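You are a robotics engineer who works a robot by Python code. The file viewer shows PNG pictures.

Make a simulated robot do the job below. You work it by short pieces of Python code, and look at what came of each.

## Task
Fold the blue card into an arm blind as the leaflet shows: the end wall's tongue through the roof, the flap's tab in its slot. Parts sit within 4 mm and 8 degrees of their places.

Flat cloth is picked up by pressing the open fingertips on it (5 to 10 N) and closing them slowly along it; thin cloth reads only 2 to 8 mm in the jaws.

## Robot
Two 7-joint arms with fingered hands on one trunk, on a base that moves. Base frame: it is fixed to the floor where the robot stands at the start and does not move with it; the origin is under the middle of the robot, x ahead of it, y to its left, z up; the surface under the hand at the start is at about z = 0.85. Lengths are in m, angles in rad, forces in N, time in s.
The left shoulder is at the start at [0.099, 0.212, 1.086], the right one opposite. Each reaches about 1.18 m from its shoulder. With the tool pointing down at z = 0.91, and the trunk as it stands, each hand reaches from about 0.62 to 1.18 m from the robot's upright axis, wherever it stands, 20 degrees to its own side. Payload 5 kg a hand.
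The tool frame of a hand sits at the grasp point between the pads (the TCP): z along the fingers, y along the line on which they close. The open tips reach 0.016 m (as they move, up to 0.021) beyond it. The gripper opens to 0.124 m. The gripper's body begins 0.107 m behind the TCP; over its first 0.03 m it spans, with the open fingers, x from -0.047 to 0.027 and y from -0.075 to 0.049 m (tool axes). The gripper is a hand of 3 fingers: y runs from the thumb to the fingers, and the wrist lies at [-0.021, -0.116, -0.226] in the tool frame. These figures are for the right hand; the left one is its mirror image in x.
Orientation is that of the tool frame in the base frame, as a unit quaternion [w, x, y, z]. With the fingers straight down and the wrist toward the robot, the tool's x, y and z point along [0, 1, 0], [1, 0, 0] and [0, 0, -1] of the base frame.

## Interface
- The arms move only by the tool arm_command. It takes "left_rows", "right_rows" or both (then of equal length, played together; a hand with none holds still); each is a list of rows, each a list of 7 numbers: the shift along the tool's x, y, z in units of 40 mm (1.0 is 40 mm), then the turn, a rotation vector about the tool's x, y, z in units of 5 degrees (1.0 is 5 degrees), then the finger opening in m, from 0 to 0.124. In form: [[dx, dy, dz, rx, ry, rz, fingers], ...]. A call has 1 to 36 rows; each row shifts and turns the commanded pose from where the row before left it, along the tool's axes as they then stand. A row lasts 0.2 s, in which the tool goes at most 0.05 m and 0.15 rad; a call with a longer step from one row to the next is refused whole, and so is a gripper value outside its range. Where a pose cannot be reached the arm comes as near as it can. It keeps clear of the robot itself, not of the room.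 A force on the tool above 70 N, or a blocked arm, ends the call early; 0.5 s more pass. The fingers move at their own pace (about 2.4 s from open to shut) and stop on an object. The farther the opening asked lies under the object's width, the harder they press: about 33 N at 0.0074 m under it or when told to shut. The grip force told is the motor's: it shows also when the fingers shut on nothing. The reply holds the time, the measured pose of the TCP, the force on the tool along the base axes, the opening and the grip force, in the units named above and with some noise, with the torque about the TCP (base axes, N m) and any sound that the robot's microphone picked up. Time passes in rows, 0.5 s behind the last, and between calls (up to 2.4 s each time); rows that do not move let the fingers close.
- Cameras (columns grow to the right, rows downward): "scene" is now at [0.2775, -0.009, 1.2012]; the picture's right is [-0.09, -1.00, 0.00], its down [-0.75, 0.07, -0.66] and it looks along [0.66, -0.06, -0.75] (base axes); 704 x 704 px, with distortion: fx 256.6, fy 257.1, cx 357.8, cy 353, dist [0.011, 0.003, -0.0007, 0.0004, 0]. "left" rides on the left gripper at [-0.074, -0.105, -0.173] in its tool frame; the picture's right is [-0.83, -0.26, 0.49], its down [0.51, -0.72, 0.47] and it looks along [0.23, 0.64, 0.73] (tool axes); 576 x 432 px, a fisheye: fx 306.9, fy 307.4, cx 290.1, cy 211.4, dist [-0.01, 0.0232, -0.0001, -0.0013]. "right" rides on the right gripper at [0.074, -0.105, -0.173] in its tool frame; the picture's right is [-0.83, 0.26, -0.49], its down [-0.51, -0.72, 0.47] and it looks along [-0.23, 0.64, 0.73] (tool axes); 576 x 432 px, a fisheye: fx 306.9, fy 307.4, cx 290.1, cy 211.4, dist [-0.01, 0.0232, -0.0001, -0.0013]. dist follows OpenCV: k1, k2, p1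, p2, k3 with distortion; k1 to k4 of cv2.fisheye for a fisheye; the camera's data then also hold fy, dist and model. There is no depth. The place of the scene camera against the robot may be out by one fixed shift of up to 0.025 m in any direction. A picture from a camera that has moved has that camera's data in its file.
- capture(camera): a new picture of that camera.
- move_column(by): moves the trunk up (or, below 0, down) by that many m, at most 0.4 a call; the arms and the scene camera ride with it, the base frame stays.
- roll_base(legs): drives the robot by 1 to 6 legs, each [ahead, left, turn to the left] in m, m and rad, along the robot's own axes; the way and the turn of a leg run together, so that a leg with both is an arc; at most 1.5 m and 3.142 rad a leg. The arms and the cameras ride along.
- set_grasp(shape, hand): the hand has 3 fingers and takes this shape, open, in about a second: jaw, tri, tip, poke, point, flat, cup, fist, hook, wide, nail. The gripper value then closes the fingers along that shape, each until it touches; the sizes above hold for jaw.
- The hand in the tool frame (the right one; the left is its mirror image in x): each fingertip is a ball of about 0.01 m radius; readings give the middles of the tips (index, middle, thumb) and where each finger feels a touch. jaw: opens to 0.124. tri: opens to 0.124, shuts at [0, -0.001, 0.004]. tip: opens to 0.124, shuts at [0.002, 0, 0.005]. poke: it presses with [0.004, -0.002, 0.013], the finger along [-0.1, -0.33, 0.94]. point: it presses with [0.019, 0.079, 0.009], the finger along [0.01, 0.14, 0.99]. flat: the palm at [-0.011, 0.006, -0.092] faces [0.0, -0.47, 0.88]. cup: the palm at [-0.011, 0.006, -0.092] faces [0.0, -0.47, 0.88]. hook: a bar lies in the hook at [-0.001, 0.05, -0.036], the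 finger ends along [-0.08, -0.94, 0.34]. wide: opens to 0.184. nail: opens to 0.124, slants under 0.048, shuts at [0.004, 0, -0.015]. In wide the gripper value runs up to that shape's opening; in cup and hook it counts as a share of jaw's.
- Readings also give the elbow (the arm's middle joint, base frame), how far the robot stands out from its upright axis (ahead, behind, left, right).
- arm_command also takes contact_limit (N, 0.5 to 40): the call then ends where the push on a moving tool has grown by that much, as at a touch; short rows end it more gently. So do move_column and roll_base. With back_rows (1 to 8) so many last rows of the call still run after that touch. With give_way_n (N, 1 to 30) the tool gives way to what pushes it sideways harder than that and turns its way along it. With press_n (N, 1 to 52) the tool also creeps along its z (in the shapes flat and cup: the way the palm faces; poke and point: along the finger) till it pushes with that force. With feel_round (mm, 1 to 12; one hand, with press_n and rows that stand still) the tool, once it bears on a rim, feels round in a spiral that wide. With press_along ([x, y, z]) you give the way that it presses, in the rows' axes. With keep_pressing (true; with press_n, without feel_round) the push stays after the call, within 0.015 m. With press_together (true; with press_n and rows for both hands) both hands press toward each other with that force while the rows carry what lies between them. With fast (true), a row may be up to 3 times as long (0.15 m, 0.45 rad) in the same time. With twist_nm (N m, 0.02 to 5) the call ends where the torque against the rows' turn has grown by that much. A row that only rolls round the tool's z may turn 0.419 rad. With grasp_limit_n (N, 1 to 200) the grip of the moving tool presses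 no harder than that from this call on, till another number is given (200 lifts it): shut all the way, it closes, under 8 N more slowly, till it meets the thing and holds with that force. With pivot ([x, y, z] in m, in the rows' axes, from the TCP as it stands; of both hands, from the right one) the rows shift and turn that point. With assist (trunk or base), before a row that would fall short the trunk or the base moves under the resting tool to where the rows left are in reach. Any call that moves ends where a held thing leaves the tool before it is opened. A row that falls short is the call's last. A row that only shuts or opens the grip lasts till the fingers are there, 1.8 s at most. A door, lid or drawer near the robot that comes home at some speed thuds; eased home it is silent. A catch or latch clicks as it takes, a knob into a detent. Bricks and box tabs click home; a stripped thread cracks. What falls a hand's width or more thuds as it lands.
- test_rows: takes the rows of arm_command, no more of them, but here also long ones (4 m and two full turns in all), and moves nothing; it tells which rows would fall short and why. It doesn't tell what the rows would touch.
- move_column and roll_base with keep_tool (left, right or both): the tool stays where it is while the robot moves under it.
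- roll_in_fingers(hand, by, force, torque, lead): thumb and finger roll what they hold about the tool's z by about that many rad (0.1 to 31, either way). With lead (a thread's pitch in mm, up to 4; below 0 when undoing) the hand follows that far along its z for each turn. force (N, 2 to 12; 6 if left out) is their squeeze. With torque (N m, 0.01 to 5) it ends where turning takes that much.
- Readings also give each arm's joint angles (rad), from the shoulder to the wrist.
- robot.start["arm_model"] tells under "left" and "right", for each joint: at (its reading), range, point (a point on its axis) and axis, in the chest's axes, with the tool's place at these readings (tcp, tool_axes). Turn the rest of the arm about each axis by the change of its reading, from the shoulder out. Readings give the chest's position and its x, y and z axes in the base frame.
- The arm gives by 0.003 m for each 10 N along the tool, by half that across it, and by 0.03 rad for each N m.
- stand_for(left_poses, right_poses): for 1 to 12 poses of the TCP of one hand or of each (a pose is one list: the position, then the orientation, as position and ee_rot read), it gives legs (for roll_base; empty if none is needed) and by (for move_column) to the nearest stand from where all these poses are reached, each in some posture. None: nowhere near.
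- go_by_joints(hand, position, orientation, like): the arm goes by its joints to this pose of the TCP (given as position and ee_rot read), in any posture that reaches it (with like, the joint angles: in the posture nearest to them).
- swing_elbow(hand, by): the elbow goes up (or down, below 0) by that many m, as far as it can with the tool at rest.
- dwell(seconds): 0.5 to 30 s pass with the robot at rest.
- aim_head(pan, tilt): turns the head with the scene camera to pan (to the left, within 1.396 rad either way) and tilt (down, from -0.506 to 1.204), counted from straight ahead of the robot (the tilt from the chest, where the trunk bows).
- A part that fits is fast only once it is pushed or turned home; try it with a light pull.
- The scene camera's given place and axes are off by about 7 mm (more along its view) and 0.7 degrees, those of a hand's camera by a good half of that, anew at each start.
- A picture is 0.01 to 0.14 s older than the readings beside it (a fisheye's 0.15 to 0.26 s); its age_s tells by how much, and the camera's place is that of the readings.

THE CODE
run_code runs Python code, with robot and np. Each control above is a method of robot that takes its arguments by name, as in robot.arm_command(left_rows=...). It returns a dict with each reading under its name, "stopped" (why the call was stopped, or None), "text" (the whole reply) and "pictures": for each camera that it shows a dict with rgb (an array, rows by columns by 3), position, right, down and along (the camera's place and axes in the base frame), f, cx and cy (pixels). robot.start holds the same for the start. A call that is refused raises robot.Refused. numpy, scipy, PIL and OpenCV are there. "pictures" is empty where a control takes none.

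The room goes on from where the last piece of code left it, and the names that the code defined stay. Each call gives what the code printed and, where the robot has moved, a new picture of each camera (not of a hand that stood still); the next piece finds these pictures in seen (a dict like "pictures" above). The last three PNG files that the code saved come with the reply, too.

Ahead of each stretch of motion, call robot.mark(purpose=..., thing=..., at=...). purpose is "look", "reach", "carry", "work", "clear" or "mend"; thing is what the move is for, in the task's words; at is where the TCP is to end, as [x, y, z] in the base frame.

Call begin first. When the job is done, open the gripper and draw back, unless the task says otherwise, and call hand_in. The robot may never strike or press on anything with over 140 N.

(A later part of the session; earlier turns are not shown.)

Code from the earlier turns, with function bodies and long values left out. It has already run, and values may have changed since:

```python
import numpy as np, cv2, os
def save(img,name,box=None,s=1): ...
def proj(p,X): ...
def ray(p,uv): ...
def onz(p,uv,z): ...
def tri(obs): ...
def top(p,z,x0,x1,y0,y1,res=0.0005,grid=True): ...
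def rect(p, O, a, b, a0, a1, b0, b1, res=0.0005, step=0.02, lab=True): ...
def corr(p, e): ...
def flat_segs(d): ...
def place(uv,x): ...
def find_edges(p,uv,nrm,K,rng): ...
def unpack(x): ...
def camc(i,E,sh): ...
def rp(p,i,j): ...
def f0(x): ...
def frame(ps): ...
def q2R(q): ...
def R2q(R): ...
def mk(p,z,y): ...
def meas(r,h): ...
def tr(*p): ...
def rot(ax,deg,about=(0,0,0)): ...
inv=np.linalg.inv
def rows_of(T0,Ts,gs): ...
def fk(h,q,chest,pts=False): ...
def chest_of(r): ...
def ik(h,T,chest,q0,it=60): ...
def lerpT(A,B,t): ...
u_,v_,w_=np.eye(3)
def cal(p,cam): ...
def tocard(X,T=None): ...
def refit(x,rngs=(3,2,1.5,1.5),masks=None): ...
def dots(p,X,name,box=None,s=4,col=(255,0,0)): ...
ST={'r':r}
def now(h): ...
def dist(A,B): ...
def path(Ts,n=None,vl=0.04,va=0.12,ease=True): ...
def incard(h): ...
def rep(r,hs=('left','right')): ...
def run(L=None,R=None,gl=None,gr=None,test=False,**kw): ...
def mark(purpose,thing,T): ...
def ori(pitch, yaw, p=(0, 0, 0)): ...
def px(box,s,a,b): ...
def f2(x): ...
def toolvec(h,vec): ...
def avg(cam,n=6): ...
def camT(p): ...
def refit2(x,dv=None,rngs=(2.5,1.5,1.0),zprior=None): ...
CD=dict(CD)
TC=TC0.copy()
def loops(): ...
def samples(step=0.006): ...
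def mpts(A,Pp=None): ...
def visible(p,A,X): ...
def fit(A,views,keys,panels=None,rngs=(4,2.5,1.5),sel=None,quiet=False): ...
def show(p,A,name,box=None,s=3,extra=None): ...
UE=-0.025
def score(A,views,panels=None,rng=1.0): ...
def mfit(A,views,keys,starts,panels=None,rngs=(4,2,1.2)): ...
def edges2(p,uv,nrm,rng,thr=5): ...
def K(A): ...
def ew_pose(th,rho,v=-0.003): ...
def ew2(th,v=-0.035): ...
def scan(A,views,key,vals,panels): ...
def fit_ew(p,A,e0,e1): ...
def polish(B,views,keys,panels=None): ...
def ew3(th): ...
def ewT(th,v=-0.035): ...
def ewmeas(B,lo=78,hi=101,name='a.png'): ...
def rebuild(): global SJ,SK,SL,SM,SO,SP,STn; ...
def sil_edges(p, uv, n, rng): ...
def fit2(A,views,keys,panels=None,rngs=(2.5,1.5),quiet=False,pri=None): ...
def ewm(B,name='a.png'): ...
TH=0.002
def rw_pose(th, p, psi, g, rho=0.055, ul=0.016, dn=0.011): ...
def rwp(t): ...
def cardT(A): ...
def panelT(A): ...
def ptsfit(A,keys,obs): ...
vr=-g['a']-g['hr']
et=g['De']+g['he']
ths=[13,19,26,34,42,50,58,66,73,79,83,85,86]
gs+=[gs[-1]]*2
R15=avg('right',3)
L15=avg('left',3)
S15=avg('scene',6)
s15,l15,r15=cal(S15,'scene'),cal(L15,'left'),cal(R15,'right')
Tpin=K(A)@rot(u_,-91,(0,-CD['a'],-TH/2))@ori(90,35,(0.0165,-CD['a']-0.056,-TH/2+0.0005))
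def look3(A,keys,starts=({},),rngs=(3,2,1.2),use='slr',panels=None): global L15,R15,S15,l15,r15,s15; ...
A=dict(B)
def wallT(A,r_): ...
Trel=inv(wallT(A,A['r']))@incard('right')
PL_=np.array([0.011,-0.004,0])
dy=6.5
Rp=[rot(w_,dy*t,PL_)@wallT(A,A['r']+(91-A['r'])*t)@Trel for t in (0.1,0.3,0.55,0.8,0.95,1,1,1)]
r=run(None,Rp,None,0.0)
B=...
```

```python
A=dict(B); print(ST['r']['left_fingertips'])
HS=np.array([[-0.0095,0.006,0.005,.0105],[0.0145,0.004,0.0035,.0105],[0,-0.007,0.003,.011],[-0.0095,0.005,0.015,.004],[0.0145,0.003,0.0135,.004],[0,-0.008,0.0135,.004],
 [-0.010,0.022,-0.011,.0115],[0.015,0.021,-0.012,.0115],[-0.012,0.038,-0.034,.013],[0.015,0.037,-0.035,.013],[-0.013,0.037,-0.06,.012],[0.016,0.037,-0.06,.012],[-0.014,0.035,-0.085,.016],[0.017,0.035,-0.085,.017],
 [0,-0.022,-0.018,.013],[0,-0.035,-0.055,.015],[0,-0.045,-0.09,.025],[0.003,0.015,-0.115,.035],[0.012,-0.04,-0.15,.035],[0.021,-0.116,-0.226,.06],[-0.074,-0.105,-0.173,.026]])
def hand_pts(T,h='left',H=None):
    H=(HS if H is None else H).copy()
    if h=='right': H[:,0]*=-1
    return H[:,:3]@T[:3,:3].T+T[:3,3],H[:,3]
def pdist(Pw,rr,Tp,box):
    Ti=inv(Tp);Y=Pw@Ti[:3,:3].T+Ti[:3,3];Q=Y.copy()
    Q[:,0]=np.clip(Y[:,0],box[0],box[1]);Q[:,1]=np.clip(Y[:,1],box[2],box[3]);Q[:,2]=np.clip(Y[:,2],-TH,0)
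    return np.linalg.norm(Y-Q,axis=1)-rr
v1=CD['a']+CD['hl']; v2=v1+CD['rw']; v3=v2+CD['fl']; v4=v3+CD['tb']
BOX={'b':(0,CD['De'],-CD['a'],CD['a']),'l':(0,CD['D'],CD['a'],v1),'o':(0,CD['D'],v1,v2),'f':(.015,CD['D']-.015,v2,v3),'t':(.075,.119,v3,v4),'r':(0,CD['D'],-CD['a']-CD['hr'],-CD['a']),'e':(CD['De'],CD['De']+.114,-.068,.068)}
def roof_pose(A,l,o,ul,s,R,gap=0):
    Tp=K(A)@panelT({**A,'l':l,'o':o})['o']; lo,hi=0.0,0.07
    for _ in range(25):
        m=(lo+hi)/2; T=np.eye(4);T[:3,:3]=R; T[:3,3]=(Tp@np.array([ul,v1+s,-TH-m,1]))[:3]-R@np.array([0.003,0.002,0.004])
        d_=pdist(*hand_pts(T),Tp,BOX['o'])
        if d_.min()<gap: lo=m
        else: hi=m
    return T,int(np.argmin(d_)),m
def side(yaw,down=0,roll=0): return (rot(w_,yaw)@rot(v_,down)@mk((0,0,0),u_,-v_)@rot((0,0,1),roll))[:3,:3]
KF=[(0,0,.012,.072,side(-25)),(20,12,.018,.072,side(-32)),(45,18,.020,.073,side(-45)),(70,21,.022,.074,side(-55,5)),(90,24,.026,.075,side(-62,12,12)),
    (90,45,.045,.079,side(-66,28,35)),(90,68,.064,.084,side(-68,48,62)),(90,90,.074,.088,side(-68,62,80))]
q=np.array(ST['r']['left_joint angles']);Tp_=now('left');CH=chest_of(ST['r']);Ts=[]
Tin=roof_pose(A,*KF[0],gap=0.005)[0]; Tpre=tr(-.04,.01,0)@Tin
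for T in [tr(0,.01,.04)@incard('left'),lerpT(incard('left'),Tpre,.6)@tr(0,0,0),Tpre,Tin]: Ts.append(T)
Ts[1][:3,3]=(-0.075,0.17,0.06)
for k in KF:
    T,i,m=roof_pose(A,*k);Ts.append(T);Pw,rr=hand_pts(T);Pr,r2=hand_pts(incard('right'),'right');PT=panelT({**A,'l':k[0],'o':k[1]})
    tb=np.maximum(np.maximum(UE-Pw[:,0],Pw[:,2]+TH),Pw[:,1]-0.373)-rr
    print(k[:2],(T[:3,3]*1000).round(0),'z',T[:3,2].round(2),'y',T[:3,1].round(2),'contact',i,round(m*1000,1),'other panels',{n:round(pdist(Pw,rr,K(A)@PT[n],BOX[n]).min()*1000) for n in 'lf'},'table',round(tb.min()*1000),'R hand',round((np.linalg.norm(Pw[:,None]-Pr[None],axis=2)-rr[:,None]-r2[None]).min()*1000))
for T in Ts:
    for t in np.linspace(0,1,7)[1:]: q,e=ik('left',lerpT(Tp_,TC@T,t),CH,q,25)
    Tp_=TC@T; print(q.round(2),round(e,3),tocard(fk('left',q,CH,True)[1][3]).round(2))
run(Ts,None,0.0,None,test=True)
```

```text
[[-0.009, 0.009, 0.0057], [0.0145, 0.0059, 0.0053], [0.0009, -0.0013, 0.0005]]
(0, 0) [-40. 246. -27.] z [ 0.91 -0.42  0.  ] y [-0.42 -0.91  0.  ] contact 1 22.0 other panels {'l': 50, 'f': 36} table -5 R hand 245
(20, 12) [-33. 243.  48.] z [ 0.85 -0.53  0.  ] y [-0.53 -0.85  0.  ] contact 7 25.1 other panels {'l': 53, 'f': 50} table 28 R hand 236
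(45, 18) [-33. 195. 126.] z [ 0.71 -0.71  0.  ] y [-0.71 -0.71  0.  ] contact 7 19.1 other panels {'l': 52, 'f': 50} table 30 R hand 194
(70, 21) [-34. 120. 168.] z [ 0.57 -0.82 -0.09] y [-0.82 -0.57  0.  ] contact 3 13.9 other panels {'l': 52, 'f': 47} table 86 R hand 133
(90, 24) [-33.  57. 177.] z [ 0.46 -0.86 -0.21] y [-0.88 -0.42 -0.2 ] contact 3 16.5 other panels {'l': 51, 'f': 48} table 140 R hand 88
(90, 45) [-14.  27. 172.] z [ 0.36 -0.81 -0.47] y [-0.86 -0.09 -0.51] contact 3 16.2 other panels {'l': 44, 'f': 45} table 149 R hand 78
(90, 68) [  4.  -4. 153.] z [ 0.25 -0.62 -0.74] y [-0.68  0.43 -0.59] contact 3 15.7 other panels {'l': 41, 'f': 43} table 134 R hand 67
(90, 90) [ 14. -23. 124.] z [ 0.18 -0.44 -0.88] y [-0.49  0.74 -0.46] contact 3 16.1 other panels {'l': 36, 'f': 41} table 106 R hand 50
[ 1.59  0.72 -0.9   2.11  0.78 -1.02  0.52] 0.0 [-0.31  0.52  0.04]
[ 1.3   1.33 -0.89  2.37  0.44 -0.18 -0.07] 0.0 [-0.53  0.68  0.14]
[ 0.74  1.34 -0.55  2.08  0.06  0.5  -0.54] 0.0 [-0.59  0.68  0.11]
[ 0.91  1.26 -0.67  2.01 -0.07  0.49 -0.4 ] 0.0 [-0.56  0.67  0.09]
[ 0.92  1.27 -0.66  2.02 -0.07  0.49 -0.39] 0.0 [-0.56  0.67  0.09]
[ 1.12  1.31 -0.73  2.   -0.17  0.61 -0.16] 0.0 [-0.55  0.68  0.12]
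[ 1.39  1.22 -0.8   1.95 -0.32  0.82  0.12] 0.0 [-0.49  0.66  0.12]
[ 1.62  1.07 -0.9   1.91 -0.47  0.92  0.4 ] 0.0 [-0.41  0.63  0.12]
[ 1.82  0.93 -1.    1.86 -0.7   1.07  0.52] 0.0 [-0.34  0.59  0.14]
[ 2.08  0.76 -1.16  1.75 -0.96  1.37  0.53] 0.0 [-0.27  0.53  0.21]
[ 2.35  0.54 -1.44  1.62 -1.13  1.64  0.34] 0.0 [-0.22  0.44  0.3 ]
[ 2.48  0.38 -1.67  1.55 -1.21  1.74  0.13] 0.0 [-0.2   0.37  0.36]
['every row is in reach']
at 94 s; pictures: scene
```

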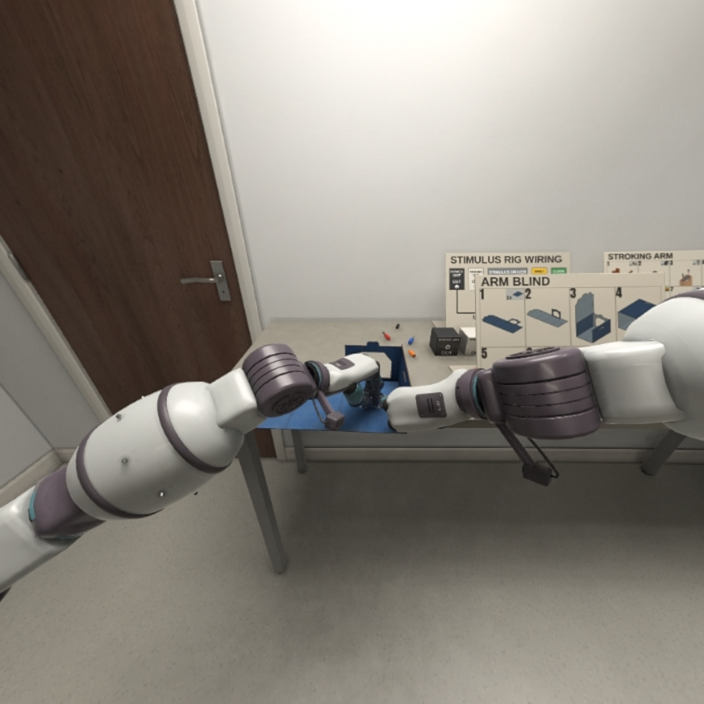

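```python
T0=incard('left'); Tpre=tr(-.04,.01,0)@Tin
W=lerpT(T0,Tpre,.55); W[:3,3]=(-0.07,0.15,0.06)
W2=lerpT(T0,Tpre,.9); W2[:3,3]=(-0.095,0.24,0.01)
Lp=path([T0,tr(0,.008,.025)@T0,W,W2,Tpre],19)
R0_=incard('right'); Rp=[tr(0,0,.001)@R0_]*len(Lp)
Pr,r2=hand_pts(R0_,'right')
print([round((np.linalg.norm(hand_pts(T)[0][:,None]-Pr[None],axis=2)-HS[:,3][:,None]-r2[None]).min()*1000) for T in Lp])
print([round(min(pdist(*hand_pts(T),K(A)@panelT(A)[n],BOX[n]).min() for n in 'blo')*1000) for T in Lp])
mark('reach','roof of the blue card',Tpre)
r=run(Lp,Rp,0.0,0.0)
B=look3({**A,'yaw':-1},['u','v','yaw','r'],[dict(r=90,yaw=b,v=c) for b in (-3,-1,1) for c in (-10,-7)],use='s',rngs=(3,2,1.2))
B=fit2(B,[s15],['u','v','yaw','r','e'],rngs=(1.5,1))
show(s15,B,'a.png',(200,320,470,460),5)
```

```text
[52, 57, 59, 61, 59, 59, 64, 77, 94, 112, 132, 155, 176, 196, 212, 226, 237, 249, 259]
[20, 24, 27, 30, 33, 36, 38, 41, 43, 44, 44, 42, 38, 35, 32, 29, 26, 23, 21]
Traceback (most recent call last):
  File "code64", line 11, in <module>
    r=run(Lp,Rp,0.0,0.0)
  File "code12", line 36, in run
    r=robot.arm_command(**a,**kw); ST['r']=r; rep(r,[h for h,x in (('left',L),('right',R)) if x is not None]); return r
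Refused: row 8 steps farther than a row can; nothing moved
at 94 s; pictures: scene
```

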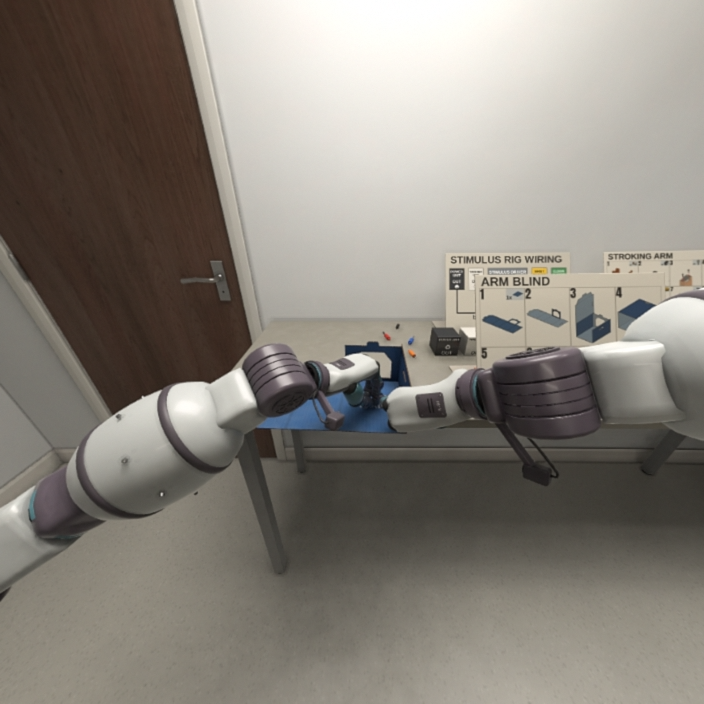

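```python
_path=path
def path(Ts,n=None,**kw):
    P_=_path(Ts,n,**kw)
    while True:
        ds=np.array([dist(a,b) for a,b in zip([Ts[0]]+P_,P_)])
        if ds[:,0].max()<0.047 and ds[:,1].max()<0.143: return P_
        P_=_path(Ts,len(P_)+1,**kw)
Lp=path([T0,tr(0,.008,.025)@T0,W,W2,Tpre],19); Rp=[tr(0,0,.001)@R0_]*len(Lp); print(len(Lp))
mark('reach','roof of the blue card',Tpre)
r=run(Lp,Rp,0.0,0.0)
B=look3({**A,'yaw':-1},['u','v','yaw','r'],[dict(r=90,yaw=b,v=c) for b in (-3,-1,1) for c in (-10,-7)],use='s',rngs=(3,2,1.2))
B=fit2(B,[s15],['u','v','yaw','r','e'],rngs=(1.5,1))
show(s15,B,'a.png',(200,320,470,460),5)
```

```text
23
t 100.1 stopped: None
left p [-81.8 255.  -34.4] z [ 0.907 -0.422 -0.013] y [-0.422 -0.907 -0.001] F [-0.5  0.2  0. ] M [ 0.02 -0.02 -0.01] gap 0.0 grip 7.9
   tips [[-80.2, 247.1, -43.3], [-79.3, 247.9, -19.3], [-78.5, 258.0, -34.2]] q [0.763, 1.347, -0.586, 2.091, 0.072, 0.49, -0.553]
right p [-45.1 -72.2  55.1] z [ 0.818 -0.05  -0.573] y [-0.033  0.991 -0.132] F [0.6 0.  0.7] M [ 0.04  0.   -0.04] gap 0.0028 grip 20.0
   tips [[-46.1, -67.6, 46.0], [-34.2, -65.7, 64.6], [-42.9, -83.2, 55.7]] q [2.754, 0.906, -2.262, 2.344, -2.611, 0.541, -3.023]
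{'right_touch': [[0.0085, 0.0003, 0.0044], [-0.0134, -0.0032, 0.0025], [-0.0007, -0.0038, 0.0014]], "left joints allow a turn about the tool's z of": [0.524, -3.665], "right joints allow a turn about the tool's z of": [0.349, 0.0]}
score 349
{'u': '-60.1+-0.3', 'v': '-9.4+-0.1', 'yaw': '-0.9+-0.1', 'r': '91.8+-0.1'} [461] med 0.20773042263533859
{'u': '-61.0+-0.4', 'v': '-6.9+-0.2', 'yaw': '-1.3+-0.1', 'r': '91.1+-0.2', 'e': '89.3+-0.4'} [182] med 0.11
at 100 s; pictures: scene, left, a.png
```

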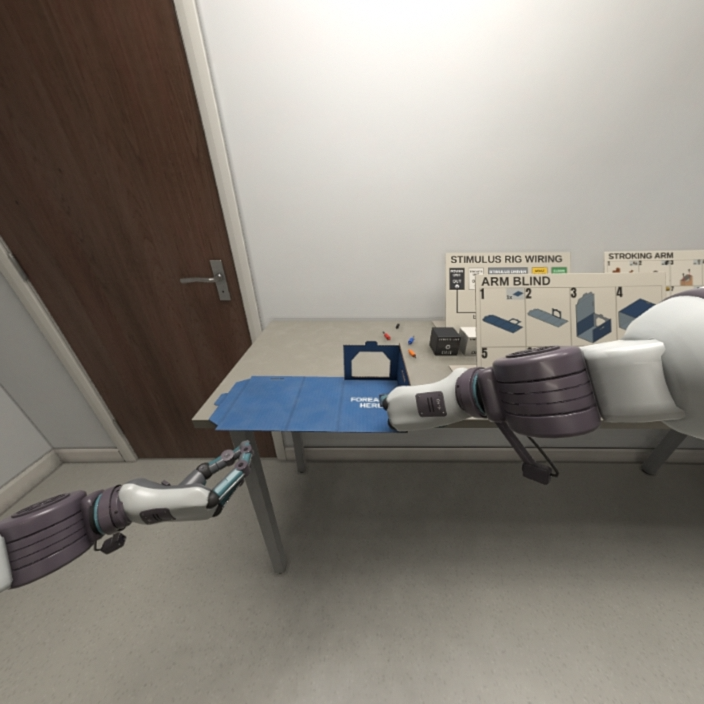

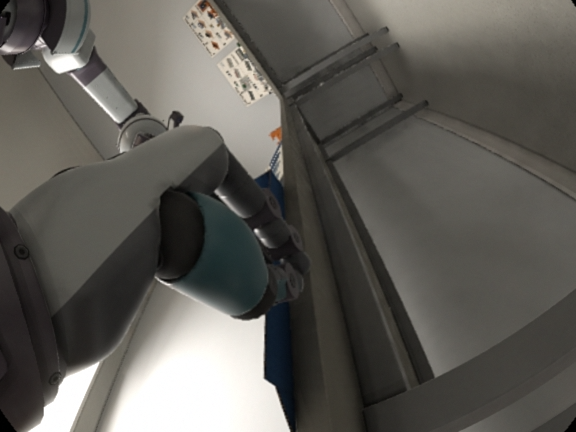

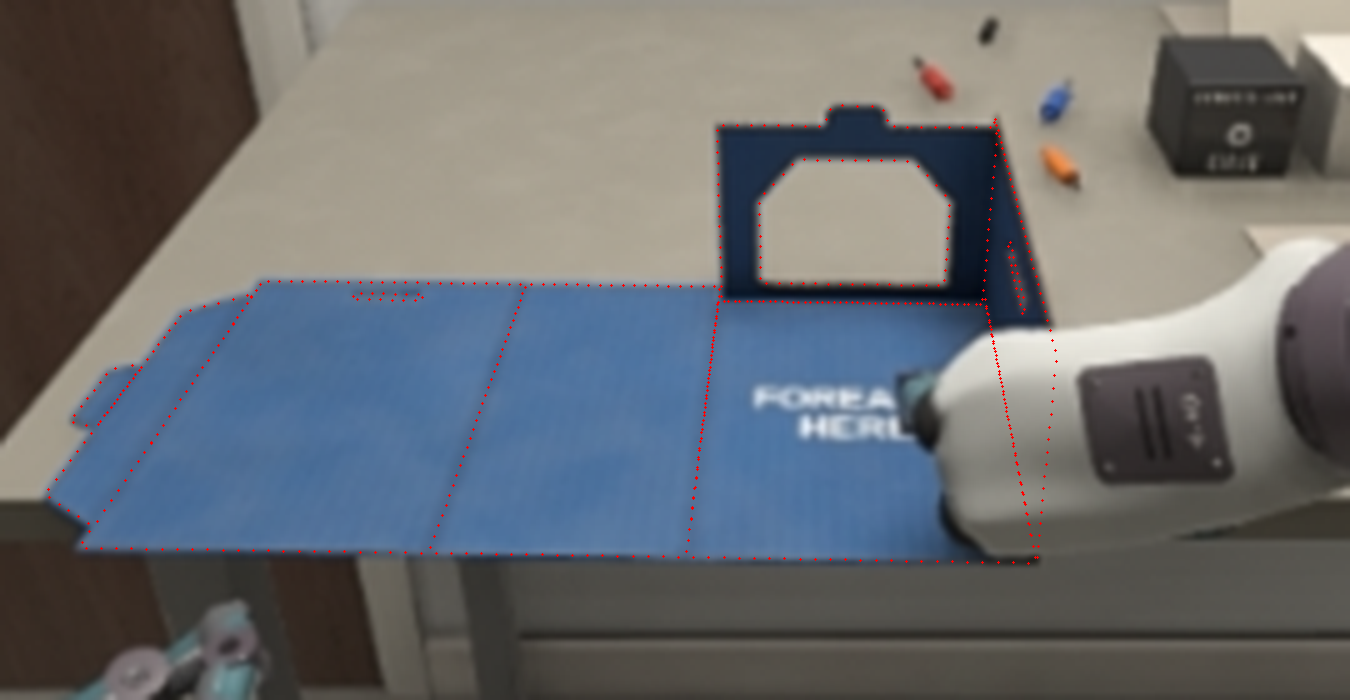

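```python
Bl=fit({**B,'v':-8},[l15],['u'],panels='lof',rngs=(4,2)); Br=fit({**B,'v':-8},[r15],['u','v','yaw','r'],rngs=(4,2,1.2))
A=dict(B,u=-60.5,v=-8.2,yaw=-1.1,r=90.8,e=89.8)
KF=[(0,0,.0105,.072,(-25,0,0)),(20,12,.018,.072,(-32,0,0)),(45,18,.020,.073,(-45,0,0)),(70,21,.022,.074,(-55,5,0)),(90,24,.026,.075,(-62,12,-12)),
    (90,45,.045,.079,(-66,28,-35)),(90,68,.064,.084,(-68,48,-62)),(90,90,.074,.088,(-68,62,-80))]
KA=np.array([[k[0],k[1],k[2],k[3],*k[4]] for k in KF])
def kf(t): 
    k=[np.interp(t,np.arange(len(KA)),KA[:,j]) for j in range(7)]; return (*k[:4],side(*k[4:]))
Tin=roof_pose(A,*kf(0),gap=0.005)[0]
Pw,rr=hand_pts(Tin); print('table gap',(np.maximum(UE-Pw[:,0],Pw[:,2]+TH)-rr).min())
Lp=path([incard('left'),Tin],4)
mark('reach','roof of the blue card',Tin)
r=run(Lp,None,0.0,None,contact_limit=4)
```

```text
{'u': '-64.4+-0.2'} [13] med 0.1997160888558207
{'u': '-59.4+-0.1', 'v': '-2.9+-0.1', 'yaw': '-0.7+-0.0', 'r': '89.8+-0.2'} [257] med 0.15632038324579234
table gap 0.003422393819441715
t 102.0 stopped: None
left p [-45.7 243.2 -33. ] z [ 0.907 -0.422 -0.002] y [-0.422 -0.907 -0.005] F [-0.4 -0.4  0.5] M [ 0.02  0.03 -0.01] gap 0.0 grip 8.0
   tips [[-44.0, 235.3, -41.9], [-43.4, 236.1, -17.9], [-42.5, 246.2, -32.7]] q [0.913, 1.274, -0.677, 2.033, -0.047, 0.473, -0.431]
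{'right_touch': [[0.0077, 0.0003, 0.0038], [-0.0141, -0.0024, 0.003], [-0.0009, -0.0048, 0.0019]], "left joints allow a turn about the tool's z of": [0.524, -3.665]}
at 102 s; pictures: scene, left
```

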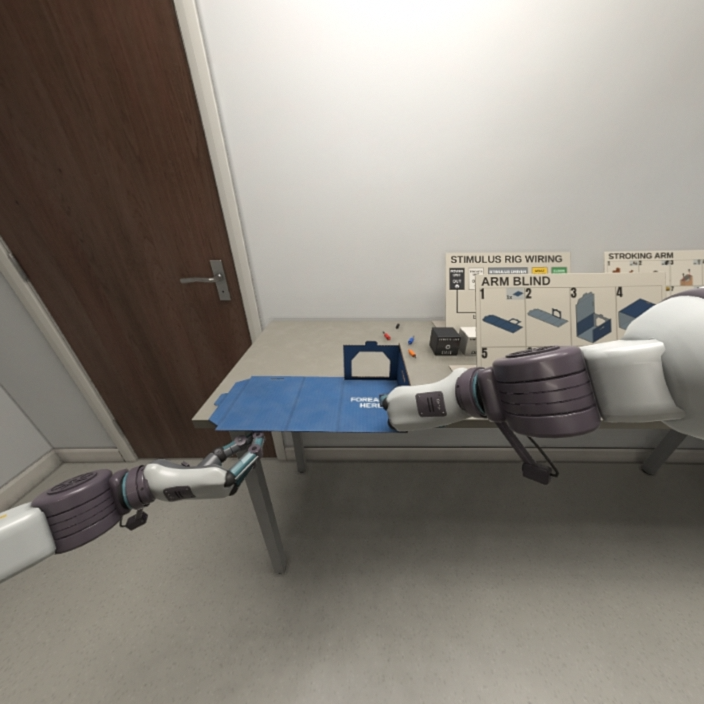

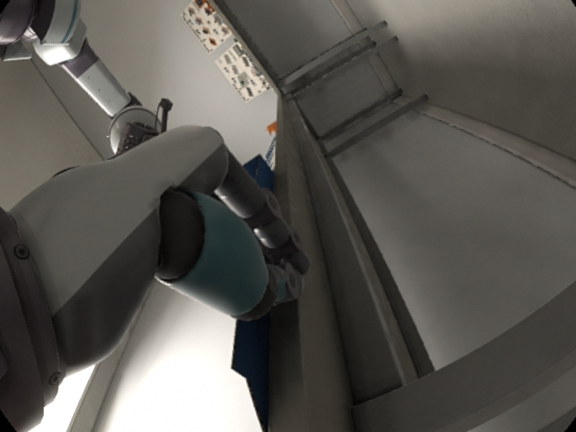

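```python
Lp=[roof_pose(A,*kf(t))[0] for t in (0.03,0.18,0.4,0.66,0.95,1.25,1.55,1.8,1.95,2.0)]
mark('work','fold up the left side wall of the blue card',Lp[-1])
r=run(Lp,None,0.0,None)
S15=avg('scene',6); s15=cal(S15,'scene')
B=mfit({**A,'l':45,'o':18},[s15],['u','v','yaw','ft','l','o','f'],[dict(l=a,o=b) for a,b in ((52,0),(48,10),(45,18),(40,28))],rngs=(4,2,1.2))
show(s15,B,'a.png',(200,270,470,460),5); rep(r,['right'])
```

```text
t 104.5 stopped: None
left p [-38.4 192.6 125.7] z [ 0.709 -0.706  0.006] y [-0.706 -0.709 -0.002] F [ 0.3  0.3 -0.5] M [-0.03 -0.04 -0.01] gap 0.0 grip 8.0
   tips [[-39.5, 184.6, 116.9], [-38.6, 185.3, 140.9], [-34.3, 194.4, 126.0]] q [1.372, 1.225, -0.787, 1.976, -0.319, 0.798, 0.115]
{'right_touch': [[0.0084, 0.0008, 0.004], [-0.0126, -0.0061, 0.0025], [-0.0019, -0.0048, 0.0013]], "left joints allow a turn about the tool's z of": [2.443, -4.189]}
score 214
{'u': '-37.9+-0.5', 'v': '-4.5+-0.1', 'yaw': '-2.6+-0.1', 'ft': '-5.2+-0.3', 'l': '46.4+-0.2', 'o': '11.9+-0.5', 'f': '47.3+-1.0'} [286] med 0.1912287353727382
t 104.5 stopped: None
right p [-45.  -72.1  55. ] z [ 0.818 -0.048 -0.574] y [-0.034  0.991 -0.13 ] F [ 0.2 -0.2  0.6] M [ 0.09 -0.    0.  ] gap 0.0017 grip 19.8
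   tips [[-45.9, -67.6, 45.9], [-34.6, -68.9, 65.6], [-42.2, -84.9, 54.4]] q [2.754, 0.908, -2.262, 2.344, -2.611, 0.541, -3.021]
{'right_touch': [[0.0084, 0.0008, 0.004], [-0.0126, -0.0061, 0.0025], [-0.0019, -0.0048, 0.0013]], "left joints allow a turn about the tool's z of": [2.443, -4.189]}
at 105 s; pictures: scene, left, a.png
```

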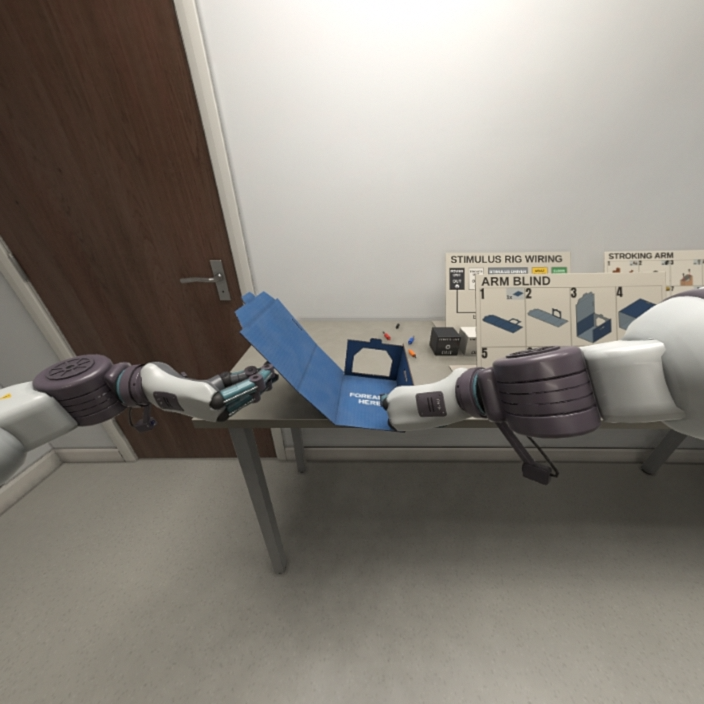

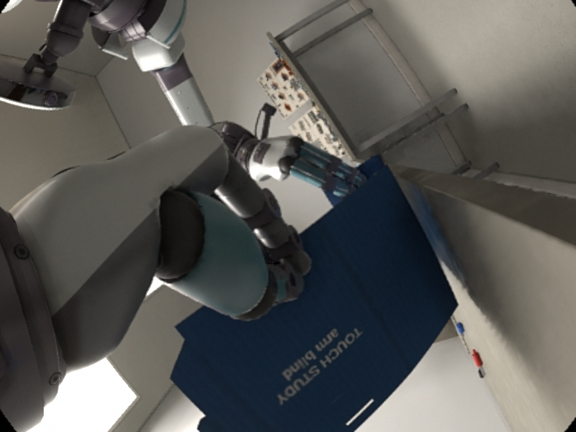

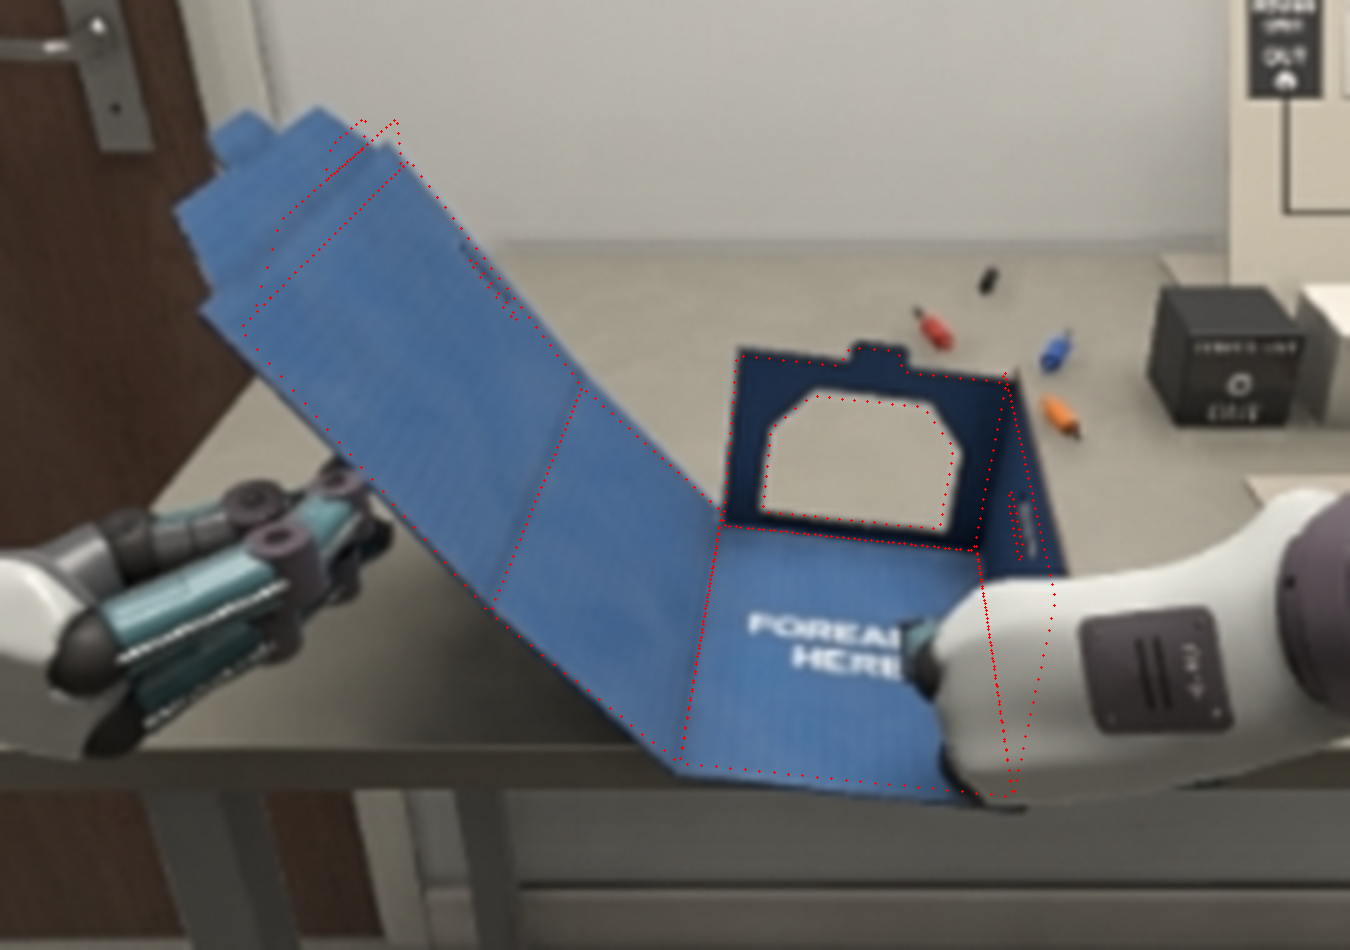

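```python
L15=avg('left',3); l15=cal(L15,'left'); R15=avg('right',3); r15=cal(R15,'right')
bs=(200,270); g=CD
A0={**A,'l':45,'o':10,'f':0,'t':0,'ft':0,'roll':0,'pitch':0,'w':0}
B=ptsfit(A0,['u','v','w','yaw','roll','pitch','l','o','f','r'],[(s15,'e',(et,g['ew']),px(bs,5,738,347)),(s15,'r',(g['D'],vr),px(bs,5,1016,372)),(s15,'b',(0,g['a']),px(bs,5,677,772)),(s15,'b',(0,-g['a']),px(bs,5,1027,810)),
 (s15,'o',(0,v2),px(bs,5,200,314)),(s15,'o',(g['D'],v2),px(bs,5,388,143)),(s15,'f',(g['fi1'],v3),px(bs,5,174,210)),(s15,'f',(g['D']-g['fi1'],v3),px(bs,5,318,104)),(s15,'b',(g['De'],g['a']),px(bs,5,724,522)),
 (l15,'o',(0,v2),np.array([175,327.])),(l15,'l',(g['D'],g['a']),np.array([457.5,305.5])),(l15,'f',(g['fi1'],v3),np.array([171,377.]))])
B=fit(B,[s15,l15,r15],['u','v','w','yaw','roll','pitch','l','o','f','r'],rngs=(2.5,1.5))
show(s15,B,'a.png',(200,270,470,460),5); show(r15,B,'b.png',(100,0,420,432),2.5)
```

```text
{'u': -57.9, 'v': -4.5, 'w': 7.5, 'yaw': -2.4, 'roll': 6.8, 'pitch': 0.3, 'l': 45.3, 'o': 0.9, 'f': 4.6, 'r': 90.7} 1.5
{'u': '-58.6+-0.1', 'v': '-5.7+-0.1', 'w': '7.3+-0.1', 'yaw': '-2.4+-0.0', 'roll': '5.0+-0.1', 'pitch': '0.2+-0.0', 'l': '45.4+-0.1', 'o': '4.1+-0.2', 'f': '2.3+-0.8', 'r': '90.5+-0.1'} [476, 162, 78] med 0.21578059572843244
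at 105 s; pictures: a.png, b.png
```

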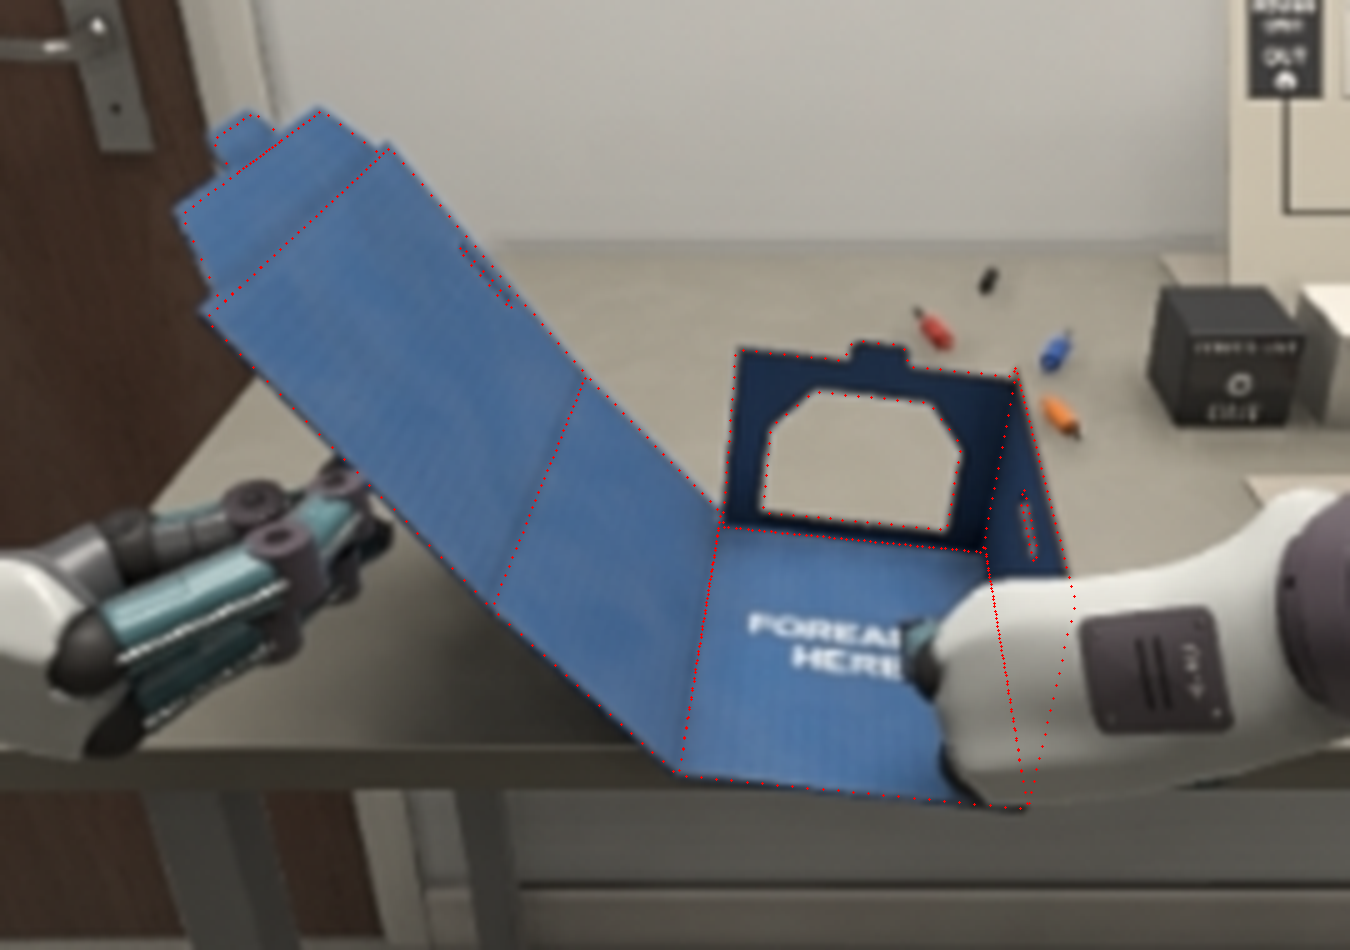

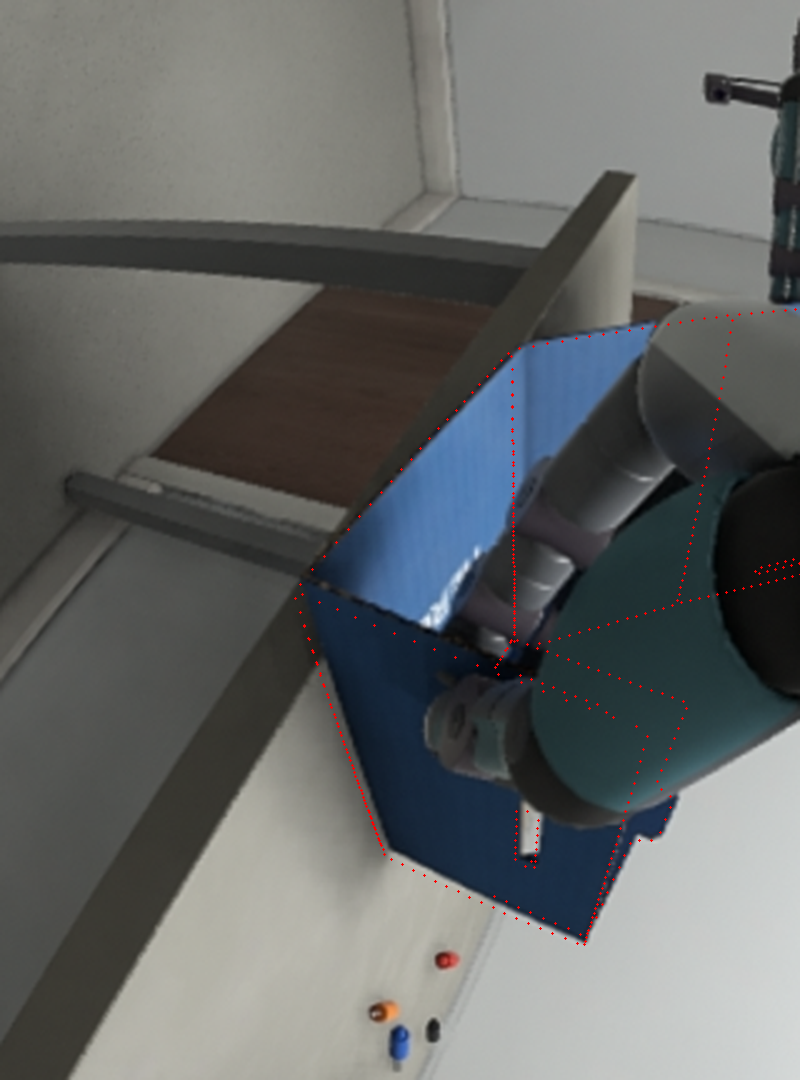

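```python
print(KF)
print(A); print(B); print(CD)
print(BOX)
np.set_printoptions(precision=4,suppress=True)
print(incard('left')); print(incard('right'))
```

```text
[(0, 0, 0.0105, 0.072, (-25, 0, 0)), (20, 12, 0.018, 0.072, (-32, 0, 0)), (45, 18, 0.02, 0.073, (-45, 0, 0)), (70, 21, 0.022, 0.074, (-55, 5, 0)), (90, 24, 0.026, 0.075, (-62, 12, -12)), (90, 45, 0.045, 0.079, (-66, 28, -35)), (90, 68, 0.064, 0.084, (-68, 48, -62)), (90, 90, 0.074, 0.088, (-68, 62, -80))]
{'u': -60.5, 'v': -8.2, 'yaw': -1.1, 'e': 89.8, 'r': 90.8, 'l': 0, 'o': 0, 'f': 0, 't': 0, 'tilt': 0, 'th': 2.0, 'ft': 0}
{'u': -58.570921469038204, 'v': -5.656637158343505, 'yaw': -2.407074391209879, 'e': 89.8, 'r': 90.46260627901606, 'l': 45.4278034441552, 'o': 4.081234900405848, 'f': 2.3495749376799866, 't': 0, 'tilt': 0, 'th': 2.0, 'ft': 0, 'roll': 5.043720594579652, 'pitch': 0.2041874393959286, 'w': 7.304919403751161}
{'a': np.float64(0.07014977148447815), 'hr': np.float64(0.10278130553180921), 'hl': np.float64(0.10407306390999979), 'rw': np.float64(0.14205035044239112), 'fl': np.float64(0.029874300682105996), 'tb': np.float64(0.01406499904648886), 'D': np.float64(0.19343357165989125), 'De': np.float64(0.17999239872833486), 'he': np.float64(0.10274436593097973), 'ew': np.float64(0.06820841492169778), 'tgw': np.float64(0.014818828525619119), 'tgh': np.float64(0.01097339500686017), 'ww': np.float64(0.04779609278978898), 'wb': np.float64(0.01153018473291336), 'wt': np.float64(0.08415270951959791), 'rsc': np.float64(0.07036163541071204), 'rsl': np.float64(0.018237306444285818), 'rs0': 0.1772, 'rs1': 0.1827, 'sv0': np.float64(0.0685266062268406), 'sv1': np.float64(0.07639974728398859), 'sl': np.float64(0.025044957783321505), 'tbw': np.float64(0.02201546971581591), 'fi0': np.float64(0.01201548542866107), 'fi1':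 np.float64(0.03000620655601445)}
{'b': (0, np.float64(0.17999239872833486), np.float64(-0.07014977148447815), np.float64(0.07014977148447815)), 'l': (0, np.float64(0.19343357165989125), np.float64(0.07014977148447815), np.float64(0.17422283539447794)), 'o': (0, np.float64(0.19343357165989125), np.float64(0.17422283539447794), np.float64(0.31627318583686903)), 'f': (0.015, np.float64(0.17843357165989127), np.float64(0.31627318583686903), np.float64(0.34614748651897503)), 't': (0.075, 0.119, np.float64(0.34614748651897503), np.float64(0.36021248556546387)), 'r': (0, np.float64(0.19343357165989125), np.float64(-0.17293107701628735), np.float64(-0.07014977148447815)), 'e': (np.float64(0.17999239872833486), np.float64(0.2939923987283349), -0.068, 0.068)}
[[-0.0052 -0.7056  0.7086 -0.0384]
 [ 0.0026 -0.7086 -0.7056  0.1926]
 [ 1.     -0.0018  0.0055  0.1257]
 [ 0.      0.      0.      1.    ]]
[[-0.5746 -0.0338  0.8177 -0.045 ]
 [-0.1261  0.9909 -0.0477 -0.0721]
 [-0.8086 -0.1305 -0.5737  0.055 ]
 [ 0.      0.      0.      1.    ]]
at 105 s; pictures: none, as the robot has not moved
```

```python
s15=cal(avg('scene',6),'scene'); l15=cal(avg('left',4),'left'); r15=cal(avg('right',4),'right')
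show(s15,B,'s.png',box=(200,180,500,420),s=3); show(l15,B,'l.png',s=2); show(r15,B,'r.png',s=2)
```

```text
at 105 s; pictures: s.png, l.png, r.png
```

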